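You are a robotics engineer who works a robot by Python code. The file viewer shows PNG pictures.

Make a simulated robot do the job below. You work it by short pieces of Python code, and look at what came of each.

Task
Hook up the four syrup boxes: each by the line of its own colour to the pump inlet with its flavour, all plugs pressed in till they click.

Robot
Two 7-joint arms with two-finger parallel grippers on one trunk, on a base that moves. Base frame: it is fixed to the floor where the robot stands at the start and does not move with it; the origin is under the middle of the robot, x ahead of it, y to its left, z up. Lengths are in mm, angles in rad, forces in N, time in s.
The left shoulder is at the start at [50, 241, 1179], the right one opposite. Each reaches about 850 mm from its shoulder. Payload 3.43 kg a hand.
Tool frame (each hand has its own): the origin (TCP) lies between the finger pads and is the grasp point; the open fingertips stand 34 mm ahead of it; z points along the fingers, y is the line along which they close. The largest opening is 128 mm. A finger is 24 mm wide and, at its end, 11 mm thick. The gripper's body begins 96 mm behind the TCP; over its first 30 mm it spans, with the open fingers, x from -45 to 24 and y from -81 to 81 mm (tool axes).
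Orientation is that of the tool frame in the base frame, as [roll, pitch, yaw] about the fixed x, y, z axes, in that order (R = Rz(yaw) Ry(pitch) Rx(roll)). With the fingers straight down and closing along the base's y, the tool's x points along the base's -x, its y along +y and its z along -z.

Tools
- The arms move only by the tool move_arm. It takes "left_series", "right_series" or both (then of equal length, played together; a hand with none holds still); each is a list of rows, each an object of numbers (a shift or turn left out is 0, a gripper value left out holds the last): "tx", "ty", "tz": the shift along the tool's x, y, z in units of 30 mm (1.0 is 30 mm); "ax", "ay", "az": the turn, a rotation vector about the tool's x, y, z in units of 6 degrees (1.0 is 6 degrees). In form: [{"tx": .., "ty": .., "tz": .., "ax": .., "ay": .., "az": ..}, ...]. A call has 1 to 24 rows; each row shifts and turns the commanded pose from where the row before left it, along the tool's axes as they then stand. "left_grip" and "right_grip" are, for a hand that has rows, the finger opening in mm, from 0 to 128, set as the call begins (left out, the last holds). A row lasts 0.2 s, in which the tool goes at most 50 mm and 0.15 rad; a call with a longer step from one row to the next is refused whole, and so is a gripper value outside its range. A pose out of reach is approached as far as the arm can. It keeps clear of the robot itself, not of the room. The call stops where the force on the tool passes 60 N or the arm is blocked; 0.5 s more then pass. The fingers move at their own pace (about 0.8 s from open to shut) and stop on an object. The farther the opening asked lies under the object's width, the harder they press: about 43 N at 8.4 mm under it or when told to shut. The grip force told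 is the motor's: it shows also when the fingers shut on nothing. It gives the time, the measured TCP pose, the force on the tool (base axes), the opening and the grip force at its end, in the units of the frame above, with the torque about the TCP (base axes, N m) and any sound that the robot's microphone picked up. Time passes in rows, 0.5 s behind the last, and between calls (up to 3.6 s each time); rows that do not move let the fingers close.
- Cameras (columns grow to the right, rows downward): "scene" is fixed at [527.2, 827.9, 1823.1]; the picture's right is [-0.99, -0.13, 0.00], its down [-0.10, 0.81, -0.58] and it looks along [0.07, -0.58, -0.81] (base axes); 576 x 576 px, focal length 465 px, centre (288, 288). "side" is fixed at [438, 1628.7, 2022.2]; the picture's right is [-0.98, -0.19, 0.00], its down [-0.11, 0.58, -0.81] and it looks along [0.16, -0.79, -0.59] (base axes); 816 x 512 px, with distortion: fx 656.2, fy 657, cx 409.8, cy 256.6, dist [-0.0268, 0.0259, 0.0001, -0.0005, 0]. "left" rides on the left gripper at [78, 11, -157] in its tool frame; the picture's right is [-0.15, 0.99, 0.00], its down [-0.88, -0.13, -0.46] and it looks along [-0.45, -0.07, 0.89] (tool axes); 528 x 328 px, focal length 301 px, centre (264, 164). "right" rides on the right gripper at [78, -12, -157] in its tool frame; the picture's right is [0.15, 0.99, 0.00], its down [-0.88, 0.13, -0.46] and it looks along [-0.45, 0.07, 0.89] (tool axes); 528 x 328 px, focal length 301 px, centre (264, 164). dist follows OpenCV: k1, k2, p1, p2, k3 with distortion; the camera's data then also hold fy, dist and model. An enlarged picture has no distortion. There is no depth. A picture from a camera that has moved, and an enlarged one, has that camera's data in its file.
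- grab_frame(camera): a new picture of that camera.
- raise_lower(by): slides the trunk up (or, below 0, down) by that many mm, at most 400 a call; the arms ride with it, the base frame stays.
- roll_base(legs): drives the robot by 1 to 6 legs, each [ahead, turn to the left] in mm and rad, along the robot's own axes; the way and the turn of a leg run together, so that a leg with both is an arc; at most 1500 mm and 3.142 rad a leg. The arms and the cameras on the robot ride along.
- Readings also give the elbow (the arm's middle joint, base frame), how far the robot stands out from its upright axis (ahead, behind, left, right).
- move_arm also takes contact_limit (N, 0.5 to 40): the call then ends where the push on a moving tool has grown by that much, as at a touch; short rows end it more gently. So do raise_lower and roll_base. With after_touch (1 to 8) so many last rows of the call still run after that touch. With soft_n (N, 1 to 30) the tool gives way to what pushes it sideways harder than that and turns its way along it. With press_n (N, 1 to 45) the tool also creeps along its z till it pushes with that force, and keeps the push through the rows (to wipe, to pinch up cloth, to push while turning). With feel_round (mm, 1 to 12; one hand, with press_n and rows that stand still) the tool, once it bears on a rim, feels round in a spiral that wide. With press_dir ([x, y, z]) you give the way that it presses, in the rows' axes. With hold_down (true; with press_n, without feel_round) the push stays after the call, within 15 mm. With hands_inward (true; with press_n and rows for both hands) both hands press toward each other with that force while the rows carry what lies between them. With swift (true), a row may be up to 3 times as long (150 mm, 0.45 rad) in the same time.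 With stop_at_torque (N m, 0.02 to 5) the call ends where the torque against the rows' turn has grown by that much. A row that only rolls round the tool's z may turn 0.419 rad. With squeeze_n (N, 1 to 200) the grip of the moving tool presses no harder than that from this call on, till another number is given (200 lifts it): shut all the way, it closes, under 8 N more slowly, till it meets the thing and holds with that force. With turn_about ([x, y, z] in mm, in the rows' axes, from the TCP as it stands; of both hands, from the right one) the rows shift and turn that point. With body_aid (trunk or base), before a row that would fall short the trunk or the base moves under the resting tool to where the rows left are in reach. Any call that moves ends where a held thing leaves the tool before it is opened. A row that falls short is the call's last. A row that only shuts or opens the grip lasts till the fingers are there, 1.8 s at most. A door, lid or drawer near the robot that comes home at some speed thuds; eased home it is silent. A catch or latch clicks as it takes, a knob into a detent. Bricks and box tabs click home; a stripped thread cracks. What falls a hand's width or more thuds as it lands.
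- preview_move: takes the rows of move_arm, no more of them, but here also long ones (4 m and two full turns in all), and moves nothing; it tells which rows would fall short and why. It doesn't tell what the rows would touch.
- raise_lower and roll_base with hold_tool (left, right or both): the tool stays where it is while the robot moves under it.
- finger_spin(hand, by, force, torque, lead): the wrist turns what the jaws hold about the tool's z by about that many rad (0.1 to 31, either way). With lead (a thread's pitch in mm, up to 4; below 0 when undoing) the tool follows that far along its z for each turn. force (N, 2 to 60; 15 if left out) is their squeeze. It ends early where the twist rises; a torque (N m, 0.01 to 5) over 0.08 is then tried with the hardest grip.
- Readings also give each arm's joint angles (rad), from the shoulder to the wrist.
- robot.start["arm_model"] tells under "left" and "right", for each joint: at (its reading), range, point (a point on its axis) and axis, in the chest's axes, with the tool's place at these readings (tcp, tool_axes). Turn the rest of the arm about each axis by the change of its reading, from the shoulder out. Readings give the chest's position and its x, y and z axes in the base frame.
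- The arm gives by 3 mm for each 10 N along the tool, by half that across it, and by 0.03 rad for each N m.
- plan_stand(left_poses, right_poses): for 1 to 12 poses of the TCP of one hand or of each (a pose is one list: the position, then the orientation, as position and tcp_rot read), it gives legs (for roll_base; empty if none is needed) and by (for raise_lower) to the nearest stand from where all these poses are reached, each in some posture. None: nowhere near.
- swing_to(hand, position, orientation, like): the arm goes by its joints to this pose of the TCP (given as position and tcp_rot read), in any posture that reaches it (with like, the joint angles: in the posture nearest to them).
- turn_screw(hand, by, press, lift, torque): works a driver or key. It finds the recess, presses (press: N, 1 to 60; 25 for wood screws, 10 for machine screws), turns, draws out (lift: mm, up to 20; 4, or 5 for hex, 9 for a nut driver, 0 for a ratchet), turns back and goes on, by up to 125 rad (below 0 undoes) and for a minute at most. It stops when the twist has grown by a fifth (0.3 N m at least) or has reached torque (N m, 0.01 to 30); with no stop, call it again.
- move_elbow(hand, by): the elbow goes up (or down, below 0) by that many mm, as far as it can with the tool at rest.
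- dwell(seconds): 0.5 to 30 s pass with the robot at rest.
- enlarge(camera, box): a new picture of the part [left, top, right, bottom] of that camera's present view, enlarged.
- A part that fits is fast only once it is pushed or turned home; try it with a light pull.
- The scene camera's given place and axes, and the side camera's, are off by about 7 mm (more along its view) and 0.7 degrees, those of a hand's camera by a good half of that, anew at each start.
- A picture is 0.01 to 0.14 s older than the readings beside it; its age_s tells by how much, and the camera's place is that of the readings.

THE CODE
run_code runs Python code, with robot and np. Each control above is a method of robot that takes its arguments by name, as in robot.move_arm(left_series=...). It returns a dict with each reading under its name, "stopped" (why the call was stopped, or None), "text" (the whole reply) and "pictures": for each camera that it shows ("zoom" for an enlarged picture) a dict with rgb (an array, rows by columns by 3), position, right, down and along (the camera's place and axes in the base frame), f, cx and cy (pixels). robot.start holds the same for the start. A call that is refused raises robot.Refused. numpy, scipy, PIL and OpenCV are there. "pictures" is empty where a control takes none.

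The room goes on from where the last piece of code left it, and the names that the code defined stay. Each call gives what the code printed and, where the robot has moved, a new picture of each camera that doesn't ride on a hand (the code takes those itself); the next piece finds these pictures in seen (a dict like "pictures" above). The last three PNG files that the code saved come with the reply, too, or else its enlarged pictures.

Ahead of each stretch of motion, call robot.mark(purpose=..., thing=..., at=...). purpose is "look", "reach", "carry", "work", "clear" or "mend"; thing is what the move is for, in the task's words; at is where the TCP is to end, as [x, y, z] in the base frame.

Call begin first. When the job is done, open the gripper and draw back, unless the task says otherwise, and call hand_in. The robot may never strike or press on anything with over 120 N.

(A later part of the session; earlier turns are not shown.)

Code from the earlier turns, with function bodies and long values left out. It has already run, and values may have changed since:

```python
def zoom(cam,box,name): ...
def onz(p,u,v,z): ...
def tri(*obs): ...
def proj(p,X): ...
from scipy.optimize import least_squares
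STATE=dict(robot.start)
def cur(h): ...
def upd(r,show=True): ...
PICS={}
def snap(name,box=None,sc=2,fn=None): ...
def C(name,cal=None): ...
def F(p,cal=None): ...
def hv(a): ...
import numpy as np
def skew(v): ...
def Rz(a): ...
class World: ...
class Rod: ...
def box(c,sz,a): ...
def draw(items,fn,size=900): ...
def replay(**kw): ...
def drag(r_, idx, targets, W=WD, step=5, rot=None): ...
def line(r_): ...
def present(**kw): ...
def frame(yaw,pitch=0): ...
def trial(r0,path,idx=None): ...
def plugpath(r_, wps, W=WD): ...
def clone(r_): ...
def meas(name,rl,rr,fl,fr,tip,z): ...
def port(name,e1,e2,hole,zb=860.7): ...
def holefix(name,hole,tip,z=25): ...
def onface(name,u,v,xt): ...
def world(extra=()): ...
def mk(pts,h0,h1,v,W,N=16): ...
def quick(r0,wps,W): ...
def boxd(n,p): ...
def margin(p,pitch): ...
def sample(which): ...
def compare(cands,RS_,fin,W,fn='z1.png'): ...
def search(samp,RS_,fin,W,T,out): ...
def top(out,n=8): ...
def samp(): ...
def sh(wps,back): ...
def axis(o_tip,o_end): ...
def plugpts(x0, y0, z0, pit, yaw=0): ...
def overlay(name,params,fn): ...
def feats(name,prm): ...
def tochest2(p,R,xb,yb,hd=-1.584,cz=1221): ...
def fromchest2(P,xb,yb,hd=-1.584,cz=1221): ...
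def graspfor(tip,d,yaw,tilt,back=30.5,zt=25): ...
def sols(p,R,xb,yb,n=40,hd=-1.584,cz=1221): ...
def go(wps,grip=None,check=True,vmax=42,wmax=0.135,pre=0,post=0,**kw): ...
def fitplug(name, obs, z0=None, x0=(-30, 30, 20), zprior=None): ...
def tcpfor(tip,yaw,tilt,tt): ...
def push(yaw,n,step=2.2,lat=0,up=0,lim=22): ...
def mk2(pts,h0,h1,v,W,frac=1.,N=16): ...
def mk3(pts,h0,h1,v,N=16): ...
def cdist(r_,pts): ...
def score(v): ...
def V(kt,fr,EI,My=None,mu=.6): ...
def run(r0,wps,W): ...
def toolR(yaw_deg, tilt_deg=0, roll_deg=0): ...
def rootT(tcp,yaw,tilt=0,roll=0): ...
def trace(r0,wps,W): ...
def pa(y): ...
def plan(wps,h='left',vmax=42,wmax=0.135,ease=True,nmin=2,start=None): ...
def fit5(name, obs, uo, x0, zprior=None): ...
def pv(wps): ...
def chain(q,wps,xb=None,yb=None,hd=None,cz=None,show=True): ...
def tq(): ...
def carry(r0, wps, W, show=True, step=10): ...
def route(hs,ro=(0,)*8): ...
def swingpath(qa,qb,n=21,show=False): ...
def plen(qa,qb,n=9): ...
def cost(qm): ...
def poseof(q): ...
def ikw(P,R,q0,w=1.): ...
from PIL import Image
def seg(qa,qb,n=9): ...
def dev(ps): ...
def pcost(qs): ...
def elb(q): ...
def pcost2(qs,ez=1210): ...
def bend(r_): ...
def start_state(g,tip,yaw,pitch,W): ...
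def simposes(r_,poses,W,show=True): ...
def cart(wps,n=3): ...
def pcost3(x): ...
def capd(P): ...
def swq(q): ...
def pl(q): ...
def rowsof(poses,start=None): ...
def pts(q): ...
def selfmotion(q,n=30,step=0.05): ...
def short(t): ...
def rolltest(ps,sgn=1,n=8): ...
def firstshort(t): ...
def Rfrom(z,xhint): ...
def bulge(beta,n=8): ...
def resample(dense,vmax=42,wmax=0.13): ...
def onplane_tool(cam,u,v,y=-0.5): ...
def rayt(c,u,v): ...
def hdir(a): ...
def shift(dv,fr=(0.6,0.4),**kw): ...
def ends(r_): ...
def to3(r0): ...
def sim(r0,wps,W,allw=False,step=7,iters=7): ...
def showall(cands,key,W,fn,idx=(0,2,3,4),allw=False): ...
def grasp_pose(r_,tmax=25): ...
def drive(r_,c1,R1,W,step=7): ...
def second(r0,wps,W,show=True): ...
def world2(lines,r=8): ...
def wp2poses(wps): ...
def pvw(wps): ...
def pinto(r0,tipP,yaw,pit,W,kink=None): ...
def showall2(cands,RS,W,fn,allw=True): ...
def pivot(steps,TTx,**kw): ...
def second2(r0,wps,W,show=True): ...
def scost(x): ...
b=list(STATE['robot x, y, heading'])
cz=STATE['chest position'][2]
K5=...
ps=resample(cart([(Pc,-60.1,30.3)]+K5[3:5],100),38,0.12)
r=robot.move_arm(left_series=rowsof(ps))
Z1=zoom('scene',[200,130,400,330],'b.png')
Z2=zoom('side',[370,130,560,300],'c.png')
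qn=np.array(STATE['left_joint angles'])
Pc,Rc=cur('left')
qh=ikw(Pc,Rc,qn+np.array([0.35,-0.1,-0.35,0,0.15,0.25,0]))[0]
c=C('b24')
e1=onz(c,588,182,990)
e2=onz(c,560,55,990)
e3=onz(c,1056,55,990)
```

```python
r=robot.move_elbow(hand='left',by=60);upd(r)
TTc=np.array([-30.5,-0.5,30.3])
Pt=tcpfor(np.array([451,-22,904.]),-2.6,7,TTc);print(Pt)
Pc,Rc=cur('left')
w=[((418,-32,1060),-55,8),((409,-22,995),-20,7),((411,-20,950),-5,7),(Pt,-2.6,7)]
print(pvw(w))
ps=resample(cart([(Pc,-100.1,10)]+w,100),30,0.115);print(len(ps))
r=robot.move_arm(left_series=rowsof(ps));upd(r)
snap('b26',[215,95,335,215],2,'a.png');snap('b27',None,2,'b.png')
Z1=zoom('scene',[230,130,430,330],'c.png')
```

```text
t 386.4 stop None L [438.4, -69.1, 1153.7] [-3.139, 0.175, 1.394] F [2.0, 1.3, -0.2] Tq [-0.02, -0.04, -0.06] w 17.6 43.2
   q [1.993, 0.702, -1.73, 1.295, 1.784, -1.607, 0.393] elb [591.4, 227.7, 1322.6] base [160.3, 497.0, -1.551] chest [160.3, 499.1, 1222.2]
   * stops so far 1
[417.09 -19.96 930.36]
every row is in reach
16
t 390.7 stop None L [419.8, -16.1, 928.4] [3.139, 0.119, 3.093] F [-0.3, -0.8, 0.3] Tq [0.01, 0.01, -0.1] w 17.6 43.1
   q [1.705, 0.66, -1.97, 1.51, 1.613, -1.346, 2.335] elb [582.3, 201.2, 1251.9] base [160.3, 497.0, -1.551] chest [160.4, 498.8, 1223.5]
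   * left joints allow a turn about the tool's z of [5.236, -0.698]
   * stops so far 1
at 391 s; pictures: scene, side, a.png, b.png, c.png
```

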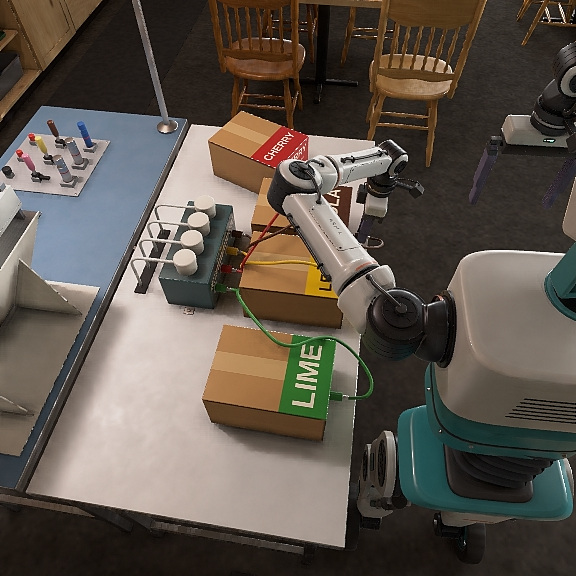

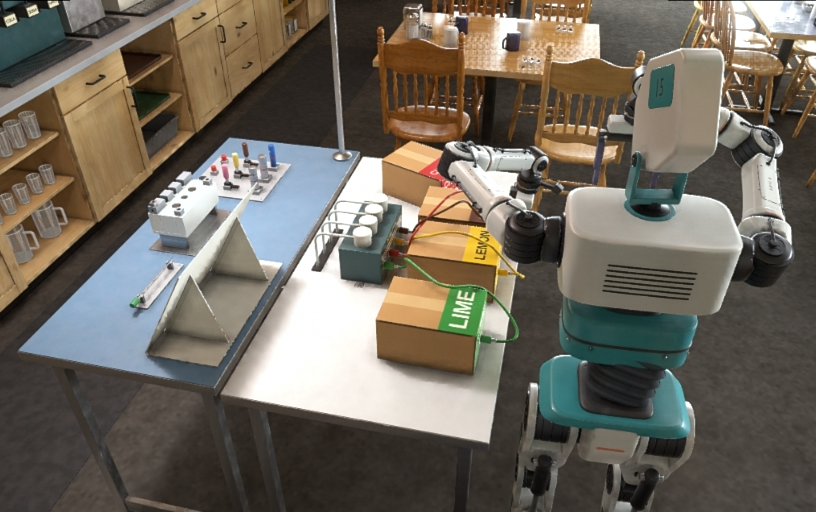

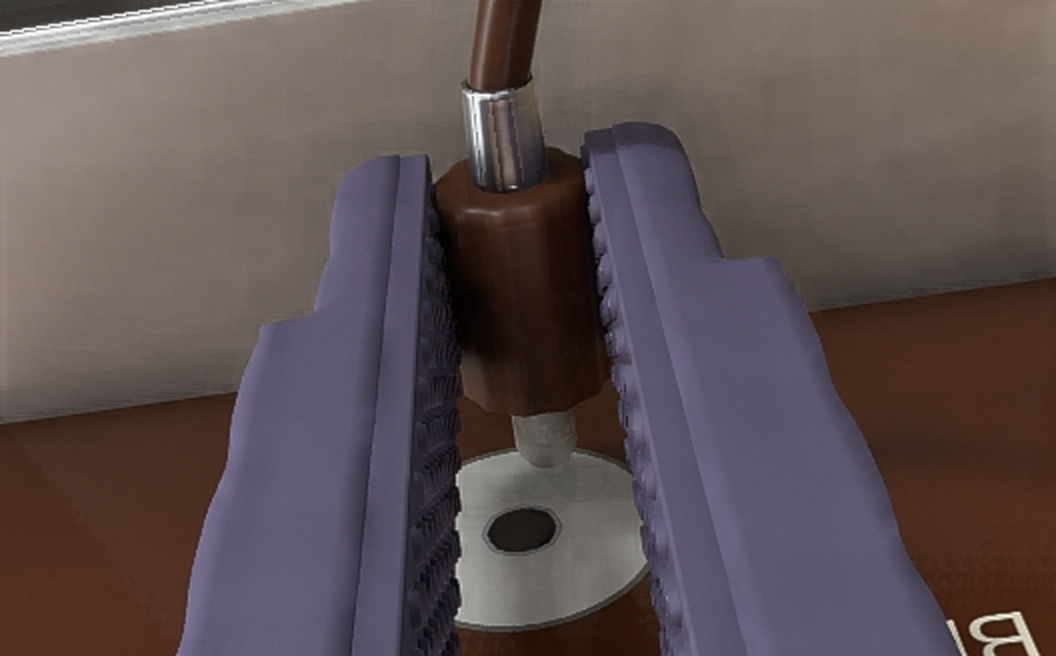

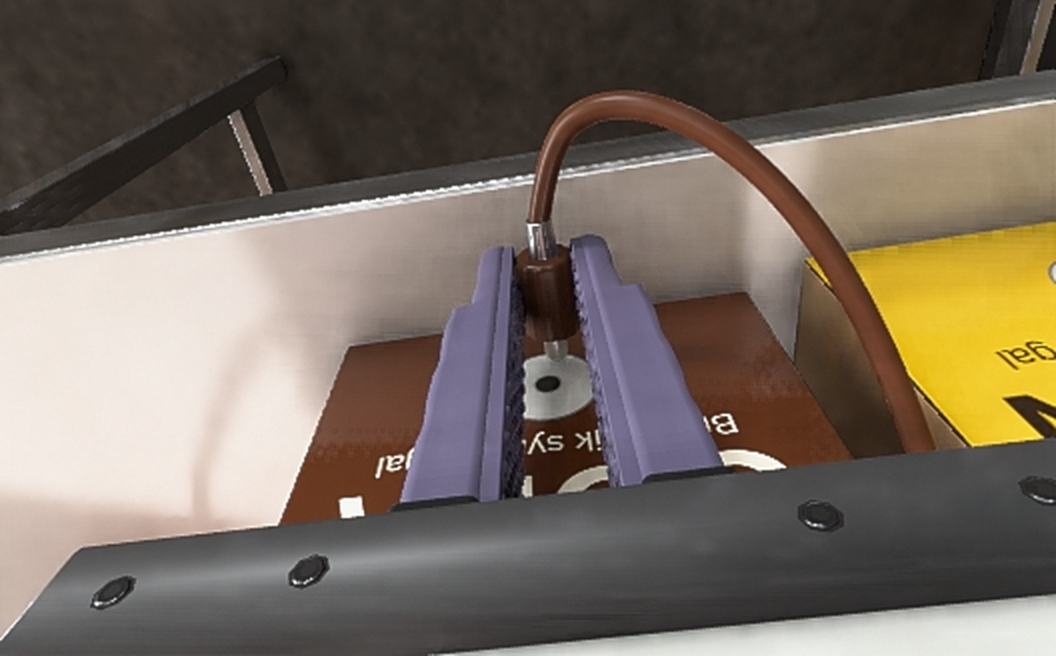

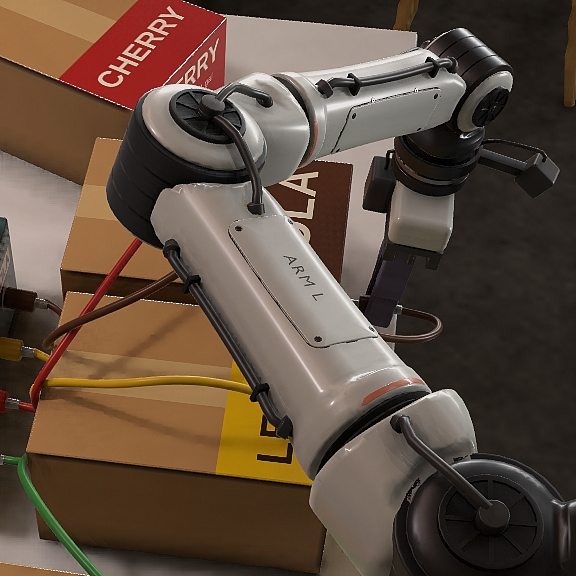

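```python
print(port('b27',(347,347),(747,293),(548,383)))
print(holefix('b26',(522,529),(547,456),30.3))
c=C('b26');Pc,Rc=cur('left')
print('tip',Pc+Rc@TTc,proj(c,Pc+Rc@TTc))
Z1=zoom('scene',[348,222,384,258],'a.png')
snap('b28',[250,150,310,195],2,'b.png')
z1=F(Z1)
for nm,pt in [('near rear out',(12,19.75,34)),('near front out',(-12,19.75,34)),('tip',TTc),('end',(21.7,-.5,24.8))]: print(nm,np.round(proj(z1,Pc+Rc@np.array(pt))))
```

```text
[ 458.91 -108.14  860.7 ] [466.97  61.32 860.7 ] heading -2.72 port [462.94 -23.44 902.36]
(array([462.94, -23.44, 902.36]), np.float64(-2.720888900892379))
hole [-40.12  -4.93  30.3 ] tip [-29.57  -0.28  30.3 ] diff [-10.55  -4.64   0.  ]
[-10.55  -4.64   0.  ]
tip [453.62 -18.17 901.93] [549.91 463.83]
near rear out [279. 365.]
near front out [137. 336.]
tip [ 43. 209.]
end [358. 250.]
at 391 s; pictures: a.png, b.png
```

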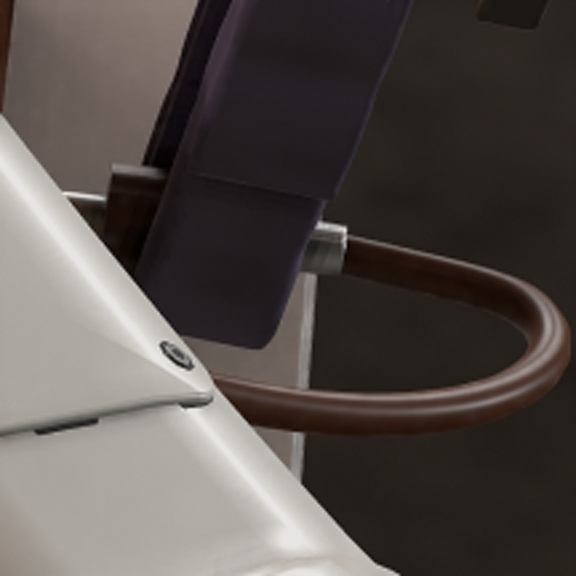

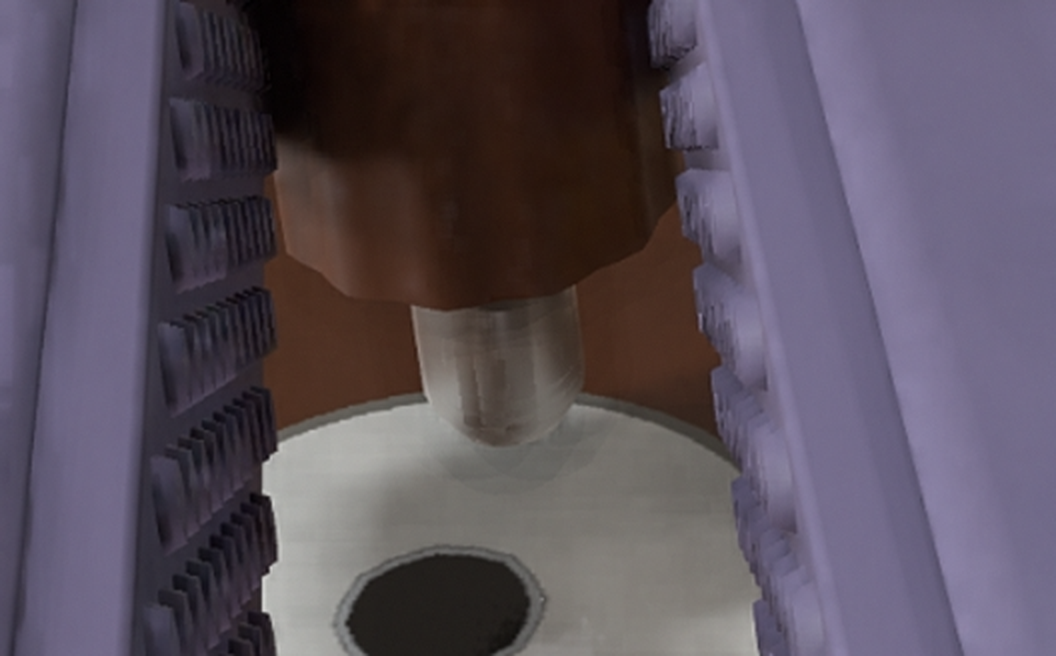

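```python
r=robot.grab_frame(camera='right');pr=r['pictures']['right'];print(pr['position'],pr['along'],proj(pr,np.array([463,-23,904.])),proj(pr,Pc))
Image.fromarray(pr['rgb']).resize((1056,656),Image.LANCZOS).save('a.png')
def ringprof(name,u0,u1):
    im=PICS[name]['rgb'].astype(float).mean(2);col=im[:,u0:u1].mean(1);g=np.gradient(col);return col,g
for nm,u in [('g32',590),('b26',520)]:
    im=np.asarray(Image.fromarray(PICS[nm]['rgb']).resize((1056,656),Image.LANCZOS)).astype(float)
    w=im.min(2)
    print(nm,[(uu,int(np.argmax(np.gradient(w[430:500,uu-2:uu+3].mean(1)))+430),int(np.argmin(np.gradient(w[590:655,uu-2:uu+3].mean(1)))+590)) for uu in (475,490,505,520,585,600,615,630)])
```

```text
[ 156.5  201.3 1379.5] [ 0.08 -0.45 -0.89] [410.06 177.5 ] [393.89 177.56]
g32 [(475, 481, 616), (490, 474, 622), (505, 468, 625), (520, 463, 628), (585, 456, 625), (600, 457, 621), (615, 460, 617), (630, 467, 610)]
b26 [(475, 461, 624), (490, 456, 626), (505, 453, 626), (520, 452, 625), (585, 454, 609), (600, 458, 602), (615, 464, 593), (630, 473, 590)]
at 391 s; pictures: a.png
```

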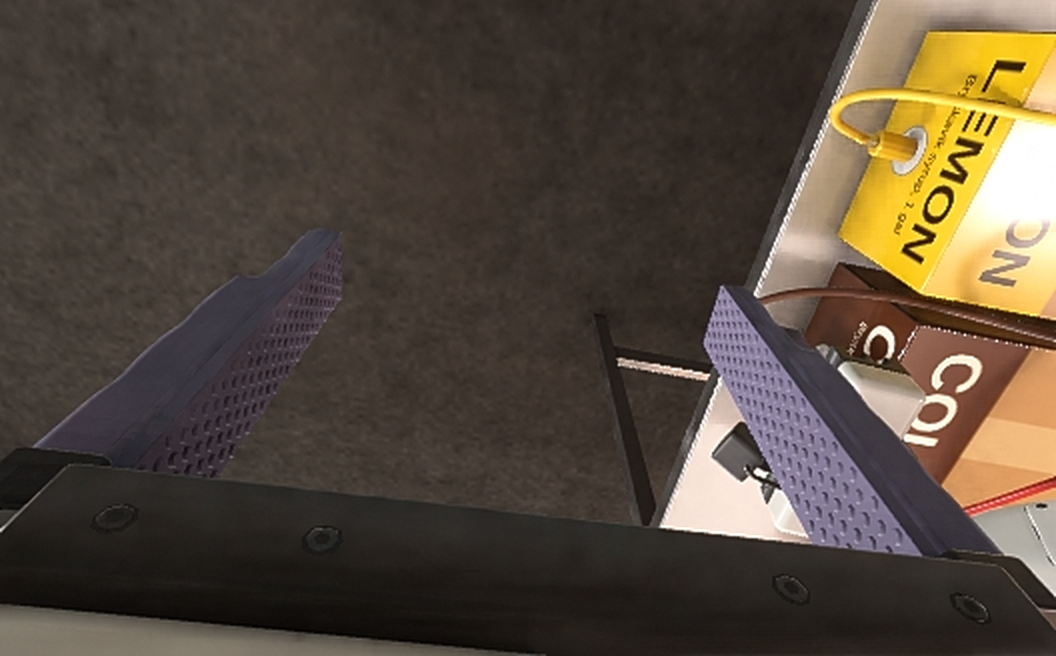

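```python
from scipy.ndimage import map_coordinates
def ringpts(name,cu,cv,angs,r0=50,r1=140,ax=(1.0,0.75)):
    im=np.asarray(Image.fromarray(PICS[name]['rgb']).resize((1056,656),Image.LANCZOS)).astype(float).min(2);out=[]
    for a in angs:
        rr=np.arange(r0,r1,0.25);uu=cu+rr*np.cos(np.radians(a));vv=cv+rr*np.sin(np.radians(a))
        ok=(uu>466)&(uu<632)&(vv<654);
        if ok.sum()<20: continue
        p=map_coordinates(im,[vv[ok],uu[ok]],order=1);g=np.gradient(np.convolve(p,np.ones(9)/9,'same'))[6:-6];i=np.argmin(g)+6
        if i>len(p)-14: continue
        out.append((uu[ok][i],vv[ok][i]))
    return np.array(out)
def ringfit(name,pts,X0,yaw,rad=None):
    c=C(name);n=hdir(yaw)
    def res(x):
        Xc=x[:3];o=np.array(c['position'],float);out=[]
        for u,v in pts:
            _,dr=rayt(c,u,v);X=o+dr*((Xc-o)@n)/(dr@n);out.append(np.linalg.norm(X-Xc)-(rad if rad else x[3]))
        return out if rad else out+[10*((x[:3]-X0)@n)]
    s=least_squares(res,np.r_[X0,16.],loss='soft_l1',f_scale=0.1);return s.x,np.std(s.fun)
pg=ringpts('g32',558,538,list(range(40,141,4))+list(range(-140,-110,3))+list(range(-68,-45,3)))
pb=ringpts('b26',522,532,list(range(35,125,4))+list(range(-125,-96,3))+list(range(-50,-30,3)))
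xg,sg=ringfit('g32',pg,np.array([479.7,441.85,903.7]),-2.6);print(xg,sg,len(pg))
xb,sb=ringfit('b26',pb,np.array([463,-23.4,903.]),-2.7,xg[3]);print(xb,sb,len(pb))
for nm,X in (('g32',xg[:3]),('b26',xb[:3])): print(nm,PICS[nm]['R'].T@(X-PICS[nm]['tcp']))
snap('b29',[150,150,210,195],2,'a.png');snap('b30',[345,125,405,170],2,'b.png')
```

```text
[479.69 441.67 904.23  17.83] 0.4682583208840996 42
[461.7  -23.35 904.74  16.  ] 0.06135681243924944 39
g32 [-42.95  -0.75  31.24]
b26 [-39.1   -5.28  28.49]
at 391 s; pictures: a.png, b.png
```

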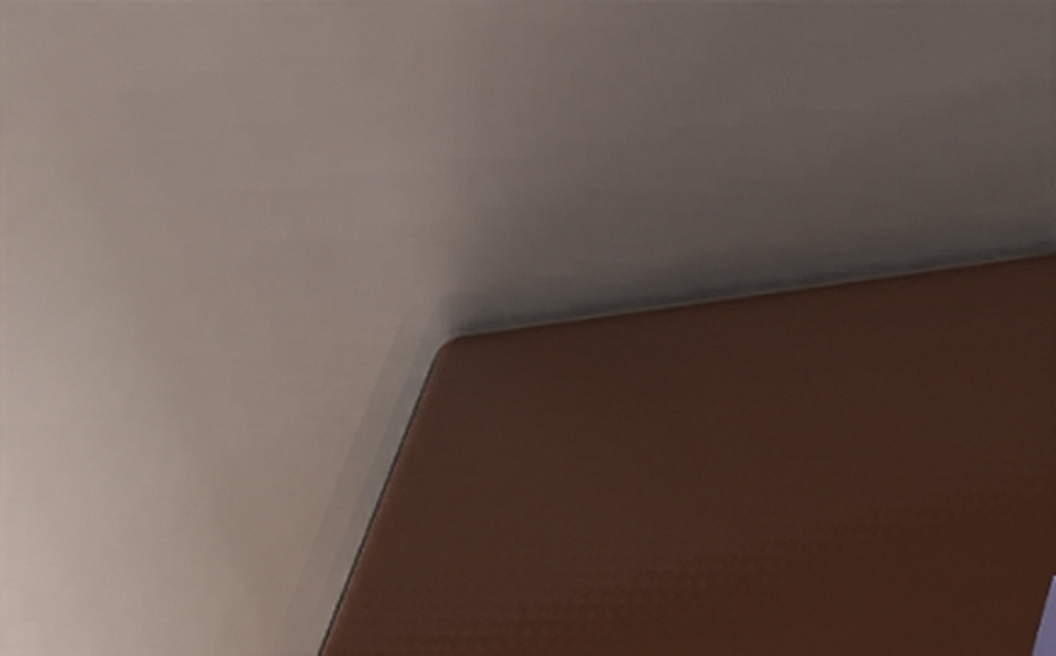

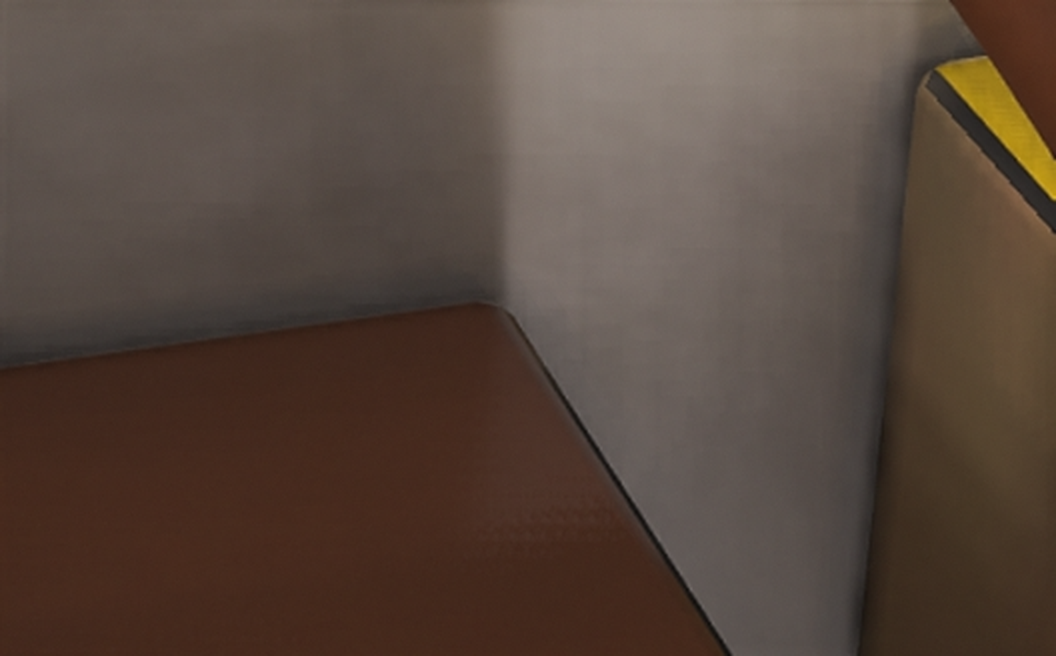

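```python
robot.mark(purpose='work',thing='brown line plug into the COLA box port',at=[438.5,-22,933.5])
TTc=np.array([-32,-0.3,33.3]);Pc,Rc=cur('left')
dv=np.array([461.7,-23.35,904.4])-hdir(-2.7)*3.3-(Pc+Rc@TTc);print(dv)
shift(dv,fr=(0.6,0.4))
snap('b31',[215,120,335,210],2,'a.png');snap('b32',[215,95,335,215],2,'b.png')
Z1=zoom('scene',[340,215,376,251],'c.png')
Pc,Rc=cur('left');print(Pc+Rc@TTc)
```

```text
[ 2.93 -5.15  5.27]
t 391.3 stop None L [420.8, -22.4, 931.9] [3.139, 0.119, 3.092] F [0.3, -0.2, 0.1] Tq [0.04, -0.03, -0.09] w 17.6 43.2
   q [1.707, 0.654, -1.962, 1.482, 1.621, -1.356, 2.313] elb [581.7, 200.1, 1250.5] base [160.3, 497.0, -1.551] chest [160.4, 498.7, 1223.5]
   * left joints allow a turn about the tool's z of [5.236, -0.698]
   * stops so far 1
[456.47 -24.38 902.63]
at 391 s; pictures: scene, side, a.png, b.png, c.png
```

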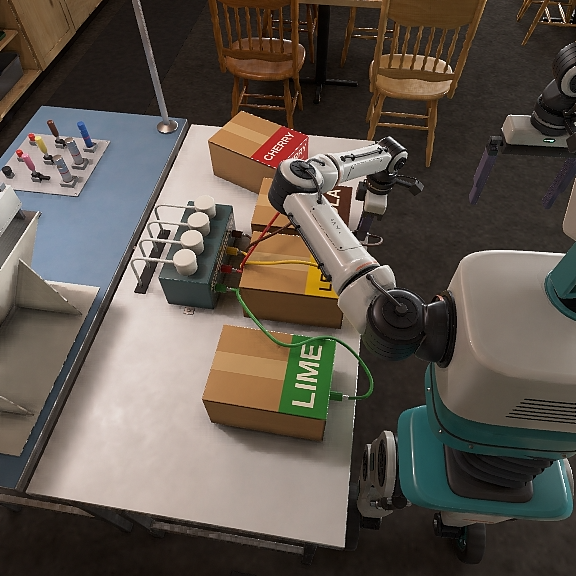

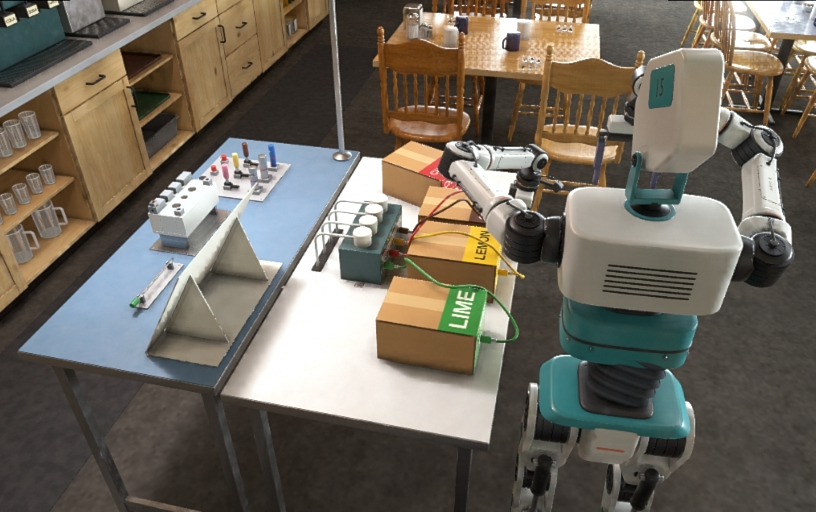

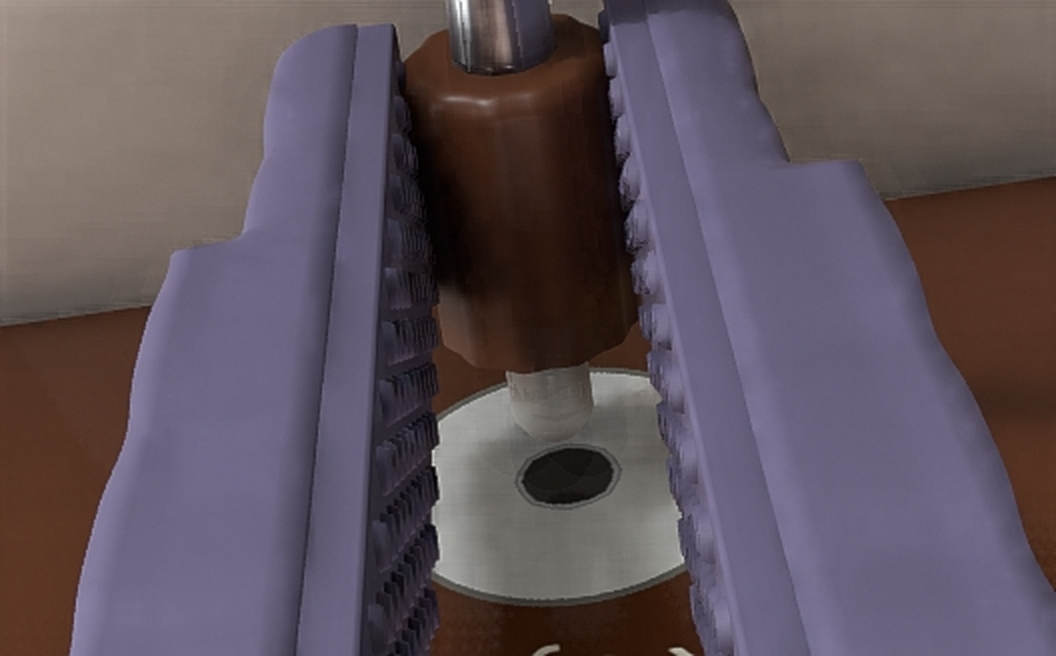

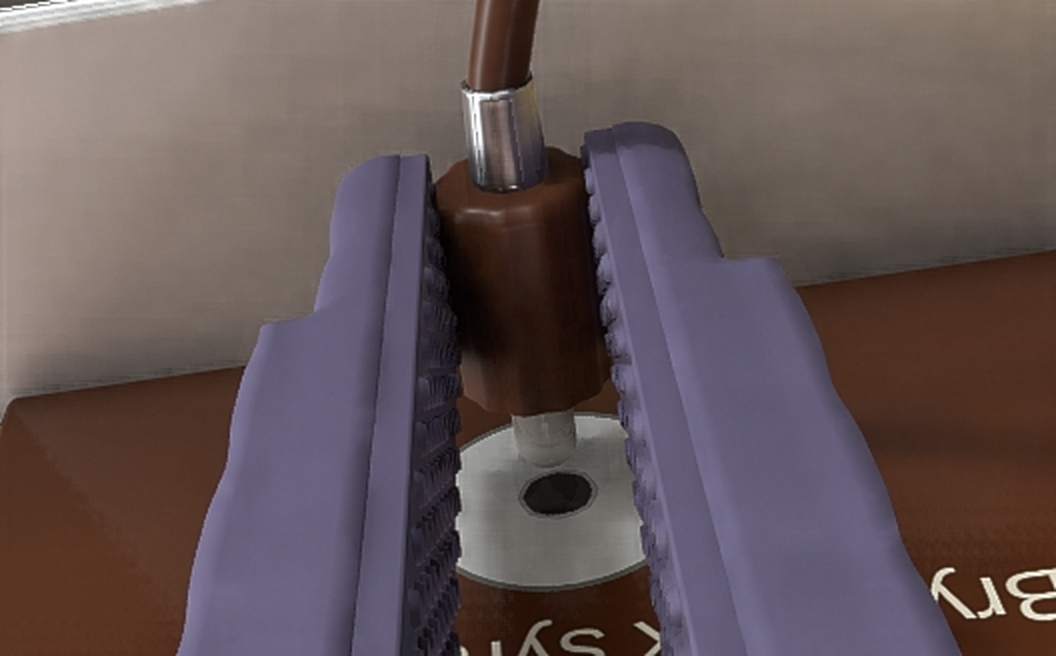

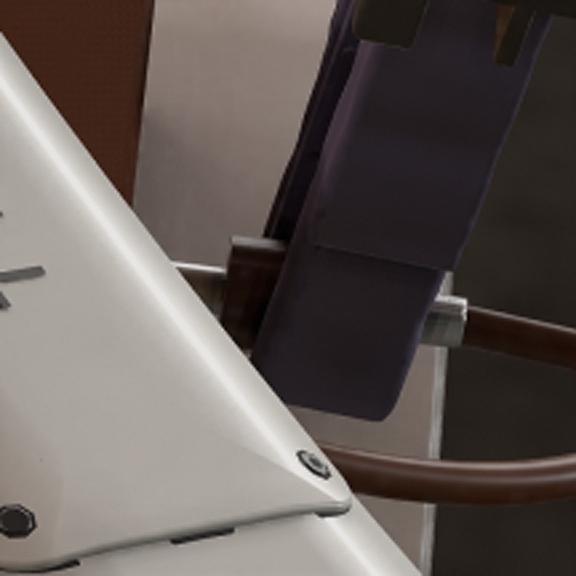

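```python
pb=ringpts('b32',558,497,list(range(40,141,4))+list(range(-145,-122,3))+list(range(-70,-48,3)))
xb2,sb=ringfit('b32',pb,np.array([461.7,-23.4,904.5]),-2.7,xg[3]);print(xb2,sb,len(pb))
Pc,Rc=cur('left');print(Rc.T@(xb2[:3]-Pc),xb2[:3]-(Pc+Rc@TTc))
c=C('b31');print(holefix('b31',(568,476),(552,432),33.3))
```

```text
[461.18 -23.91 904.7   16.  ] 1.1343529750009629 40
[-36.89   0.42  31.8 ] [4.71 0.48 2.07]
hole [-37.22   0.38  33.3 ] tip [-31.96  -0.58  33.3 ] diff [-5.26  0.96 -0.  ]
[-5.26  0.96 -0.  ]
at 391 s; pictures: none, as the robot has not moved
```

```python
h=hdir(-2.7)
pivot([(0,h*1.0+[0,1.3,1.7]),(0,h*1.5)]+[(0,h*2.2)]*10,TTc,contact_limit=20)
snap('b33',[215,120,335,210],2,'a.png')
```

```text
t 394.2 stop None L [439.5, -22.3, 934.6] [3.138, 0.101, 3.088] F [-9.2, 2.2, -2.3] Tq [0.05, 0.35, -0.02] w 17.6 42.9
   q [1.705, 0.705, -1.953, 1.482, 1.625, -1.353, 2.257] elb [593.4, 207.0, 1245.6] base [160.3, 497.0, -1.551] chest [159.6, 498.3, 1224.6]
   * left joints allow a turn about the tool's z of [5.236, -0.698]
   * heard snap
   * stops so far 1
tip [474.63 -24.37 904.7 ] heading -3.1
at 394 s; pictures: scene, side, a.png
```

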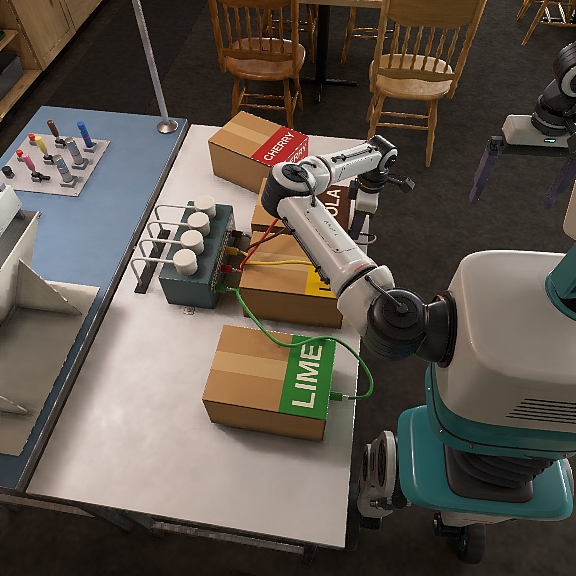

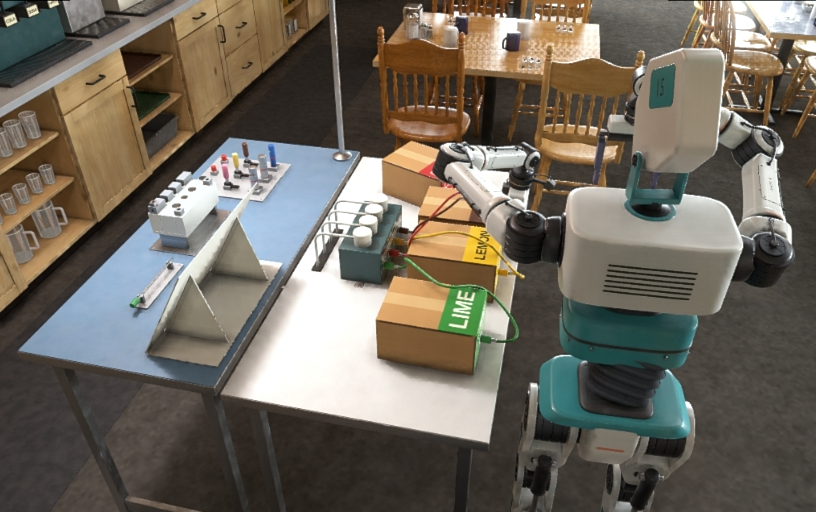

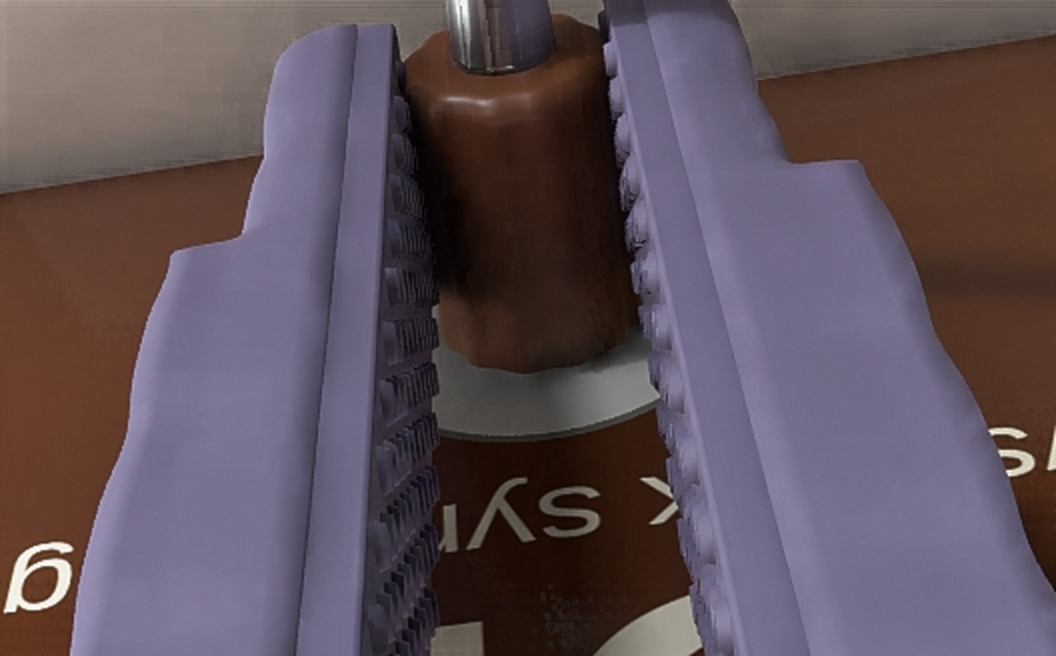

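```python
shift(-hdir(-2.7)*12,fr=(0.25,0.25,0.25,0.25,0,0))
snap('b34',[215,120,335,210],2,'a.png')
```

```text
t 395.6 stop None L [438.6, -22.5, 932.8] [3.137, 0.131, 3.096] F [9.7, -0.1, -1.5] Tq [0.01, -0.24, -0.08] w 17.6 43.2
   q [1.714, 0.677, -1.981, 1.478, 1.614, -1.354, 2.292] elb [587.4, 204.1, 1255.5] base [160.4, 497.0, -1.551] chest [161.6, 498.2, 1226.8]
   * left_mean force [9.67, 0.06, -0.86]
   * right_mean force [-0.08, 0.27, 0.15]
   * left joints allow a turn about the tool's z of [5.236, -0.698]
   * stops so far 1
at 396 s; pictures: scene, side, a.png
```

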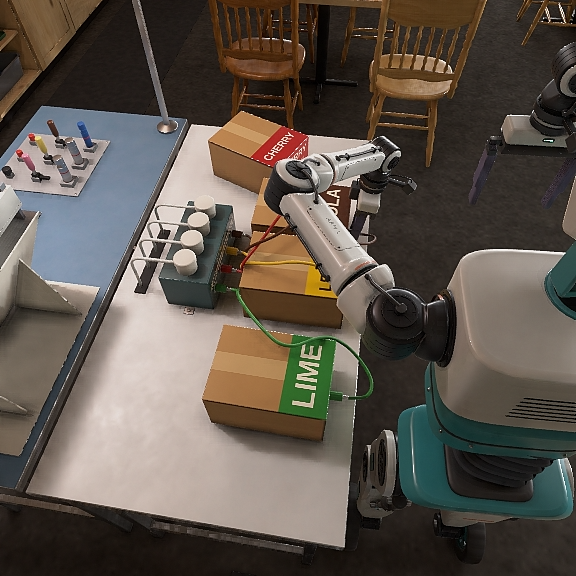

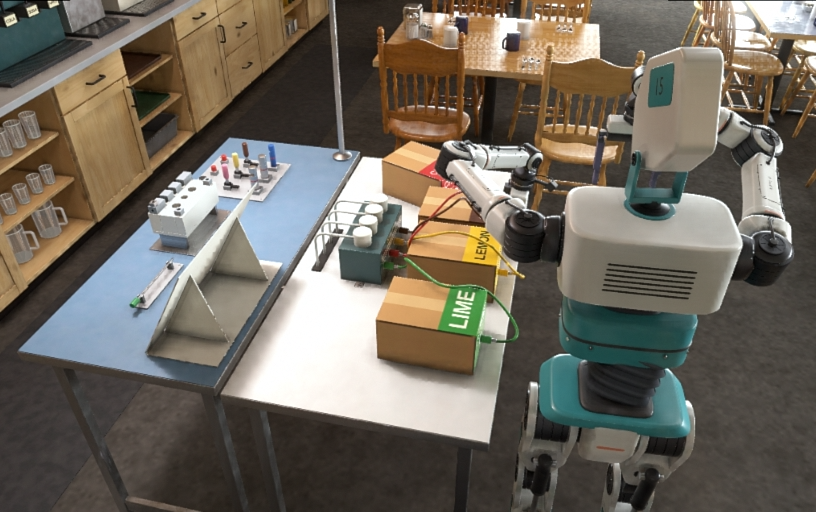

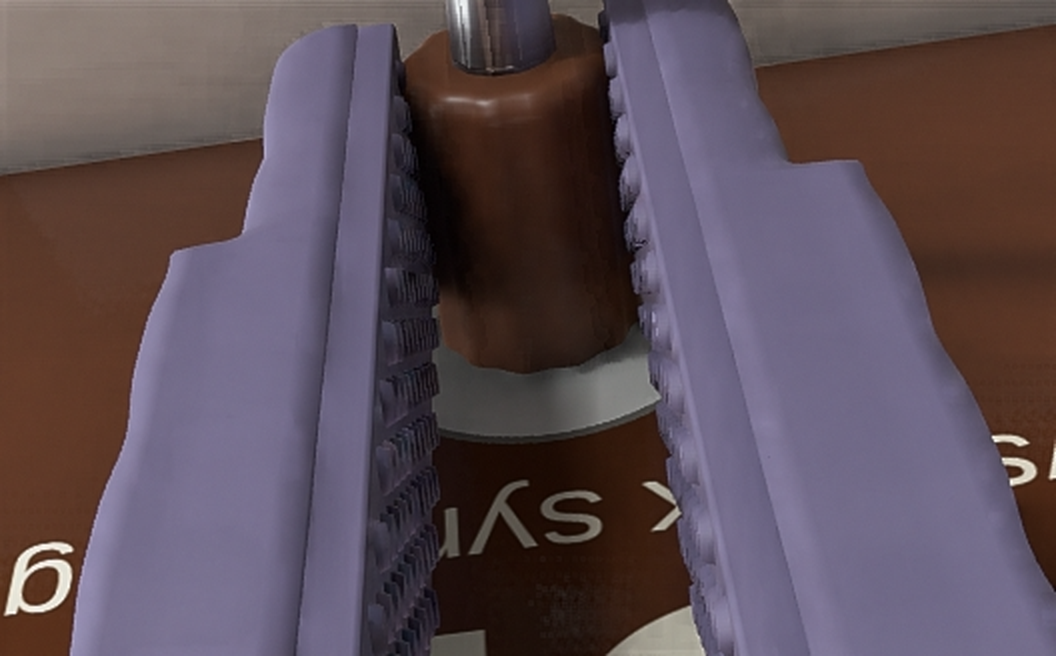

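```python
robot.mark(purpose='clear',thing='brown line plug in the COLA box port',at=[340,0,1160])
Pc,Rc=cur('left')
off=np.array([4.0,0,0])
w=[(Pc+off,-2.6,7.5),(Pc+off+[-14,0,70],-2.6,7.5),((395,-18,1085),-2.6,7),((340,0,1160),-2.6,6)]
ps=[(Pc+off,Rc),(Pc+off,Rc)]+resample(cart(w,100),38,0.12)
print(robot.preview_move(left_series=rowsof(ps))['text'])
r=robot.move_arm(left_series=rowsof(ps),left_grip=34);upd(r)
snap('end0',None,2,'a.png')
```

```text
every row is in reach
t 397.9 stop None L [337.4, 1.5, 1163.9] [-3.138, 0.099, 3.095] F [0.3, -0.2, -0.4] Tq [0.0, -0.02, -0.01] w 34.4 0.1
   q [2.072, 0.489, -1.768, 1.417, 1.929, -1.756, 2.405] elb [535.0, 205.6, 1354.4] base [160.3, 497.0, -1.551] chest [159.1, 499.4, 1223.2]
   * left joints allow a turn about the tool's z of [5.411, -0.873]
   * stops so far 1
at 398 s; pictures: scene, side, a.png
```

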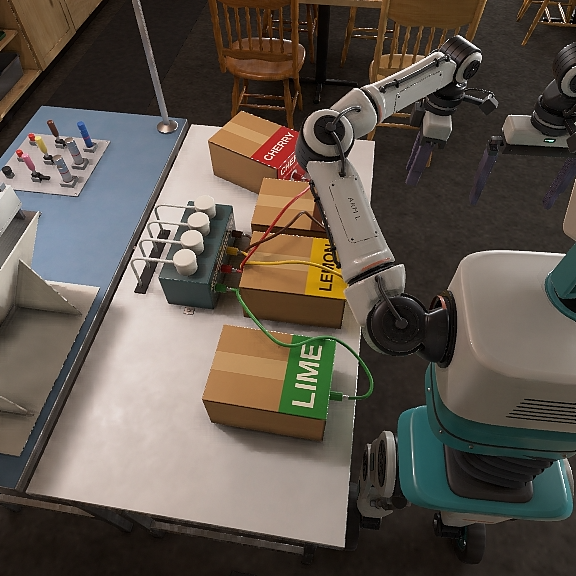

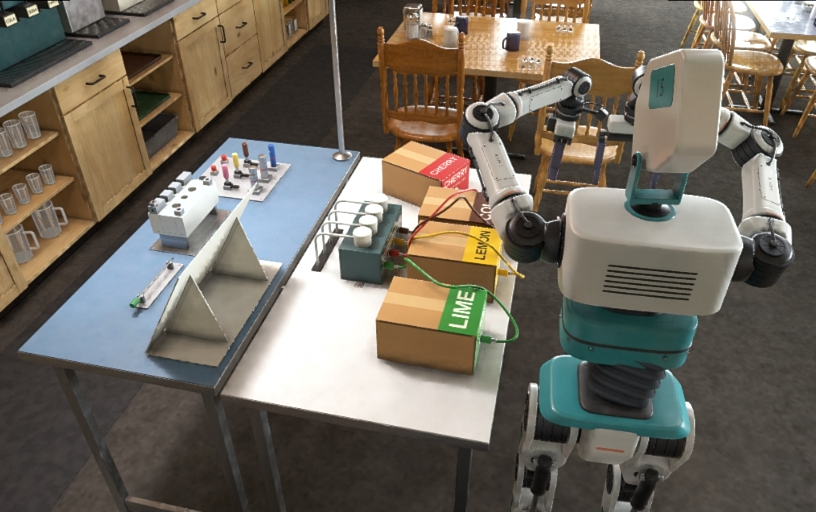

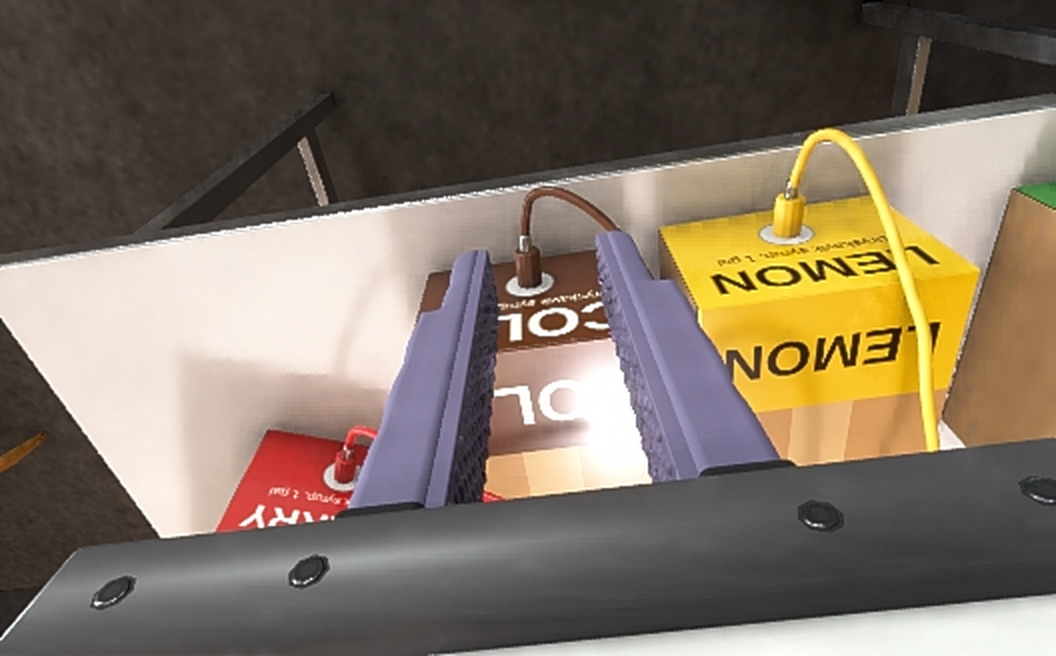

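```python
def zi(cam,box,size=(520,400)):
    p=robot.enlarge(camera=cam,box=box)['pictures']['zoom'];im=Image.fromarray(p['rgb']);im.thumbnail((size[0],size[1]));return im
ims=[zi('left',[140,205,205,260]),zi('left',[230,100,300,155]),zi('left',[360,75,430,130]),zi('side',[465,320,515,355])]
M=Image.new('RGB',(1060,760),'white')
for k,im in enumerate(ims): M.paste(im,((k%2)*530,(k//2)*380))
M.save('a.png')
zoom('scene',[205,220,285,305],'b.png')
# boxes: now against the start
s0=robot.start['pictures']['scene']['rgb'];s1=robot.grab_frame(camera='scene')['pictures']['scene']['rgb']
M=Image.new('RGB',(1400,1000))
for k,s_ in enumerate((s0,s1)): M.paste(Image.fromarray(s_).crop((120,90,400,490)).resize((700,1000),Image.LANCZOS),(700*k,0))
M.save('c.png')
```

```text
at 398 s; pictures: a.png, b.png, c.png
```

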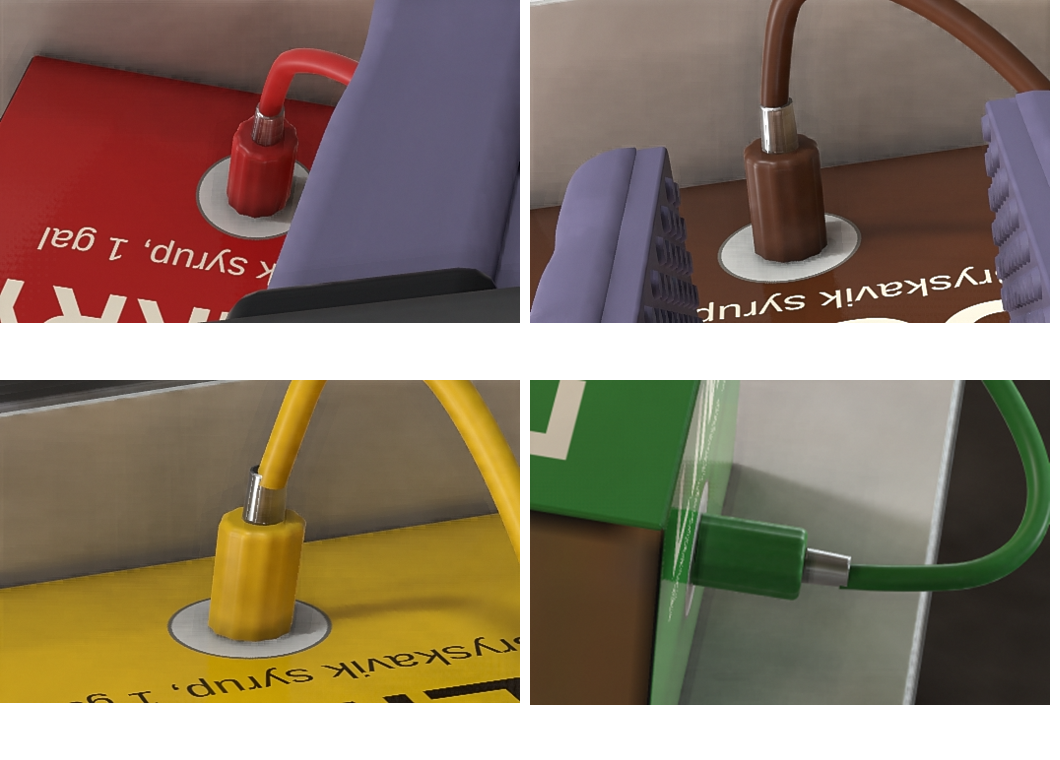

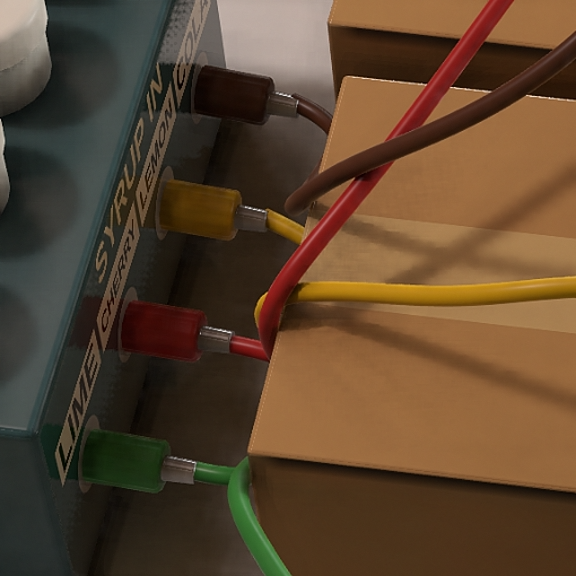

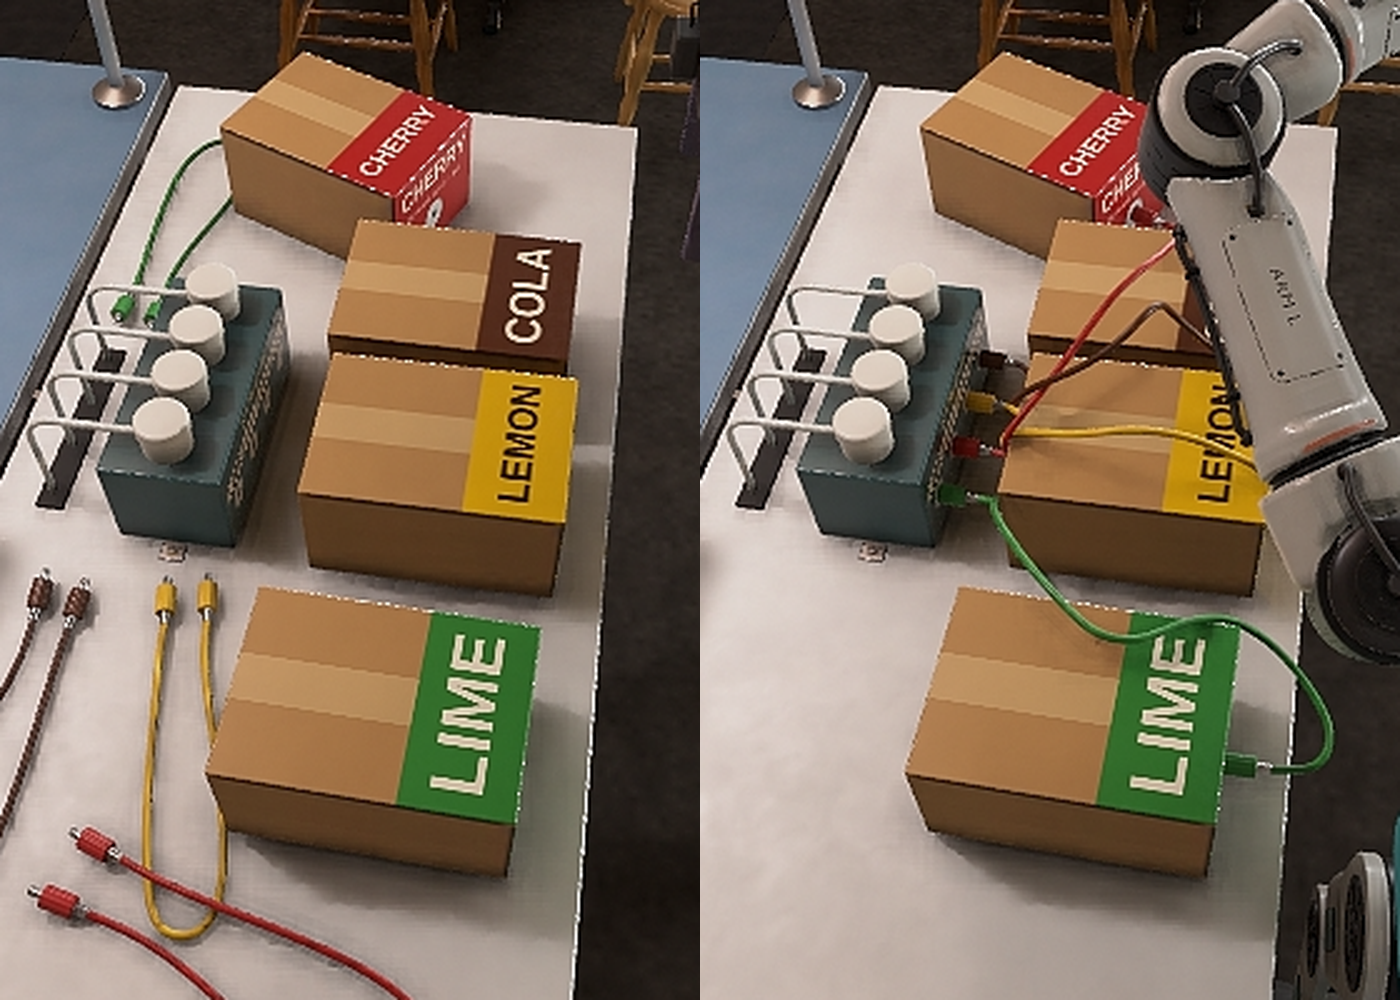

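Request:
hand_in()

```text
Handed in.
```

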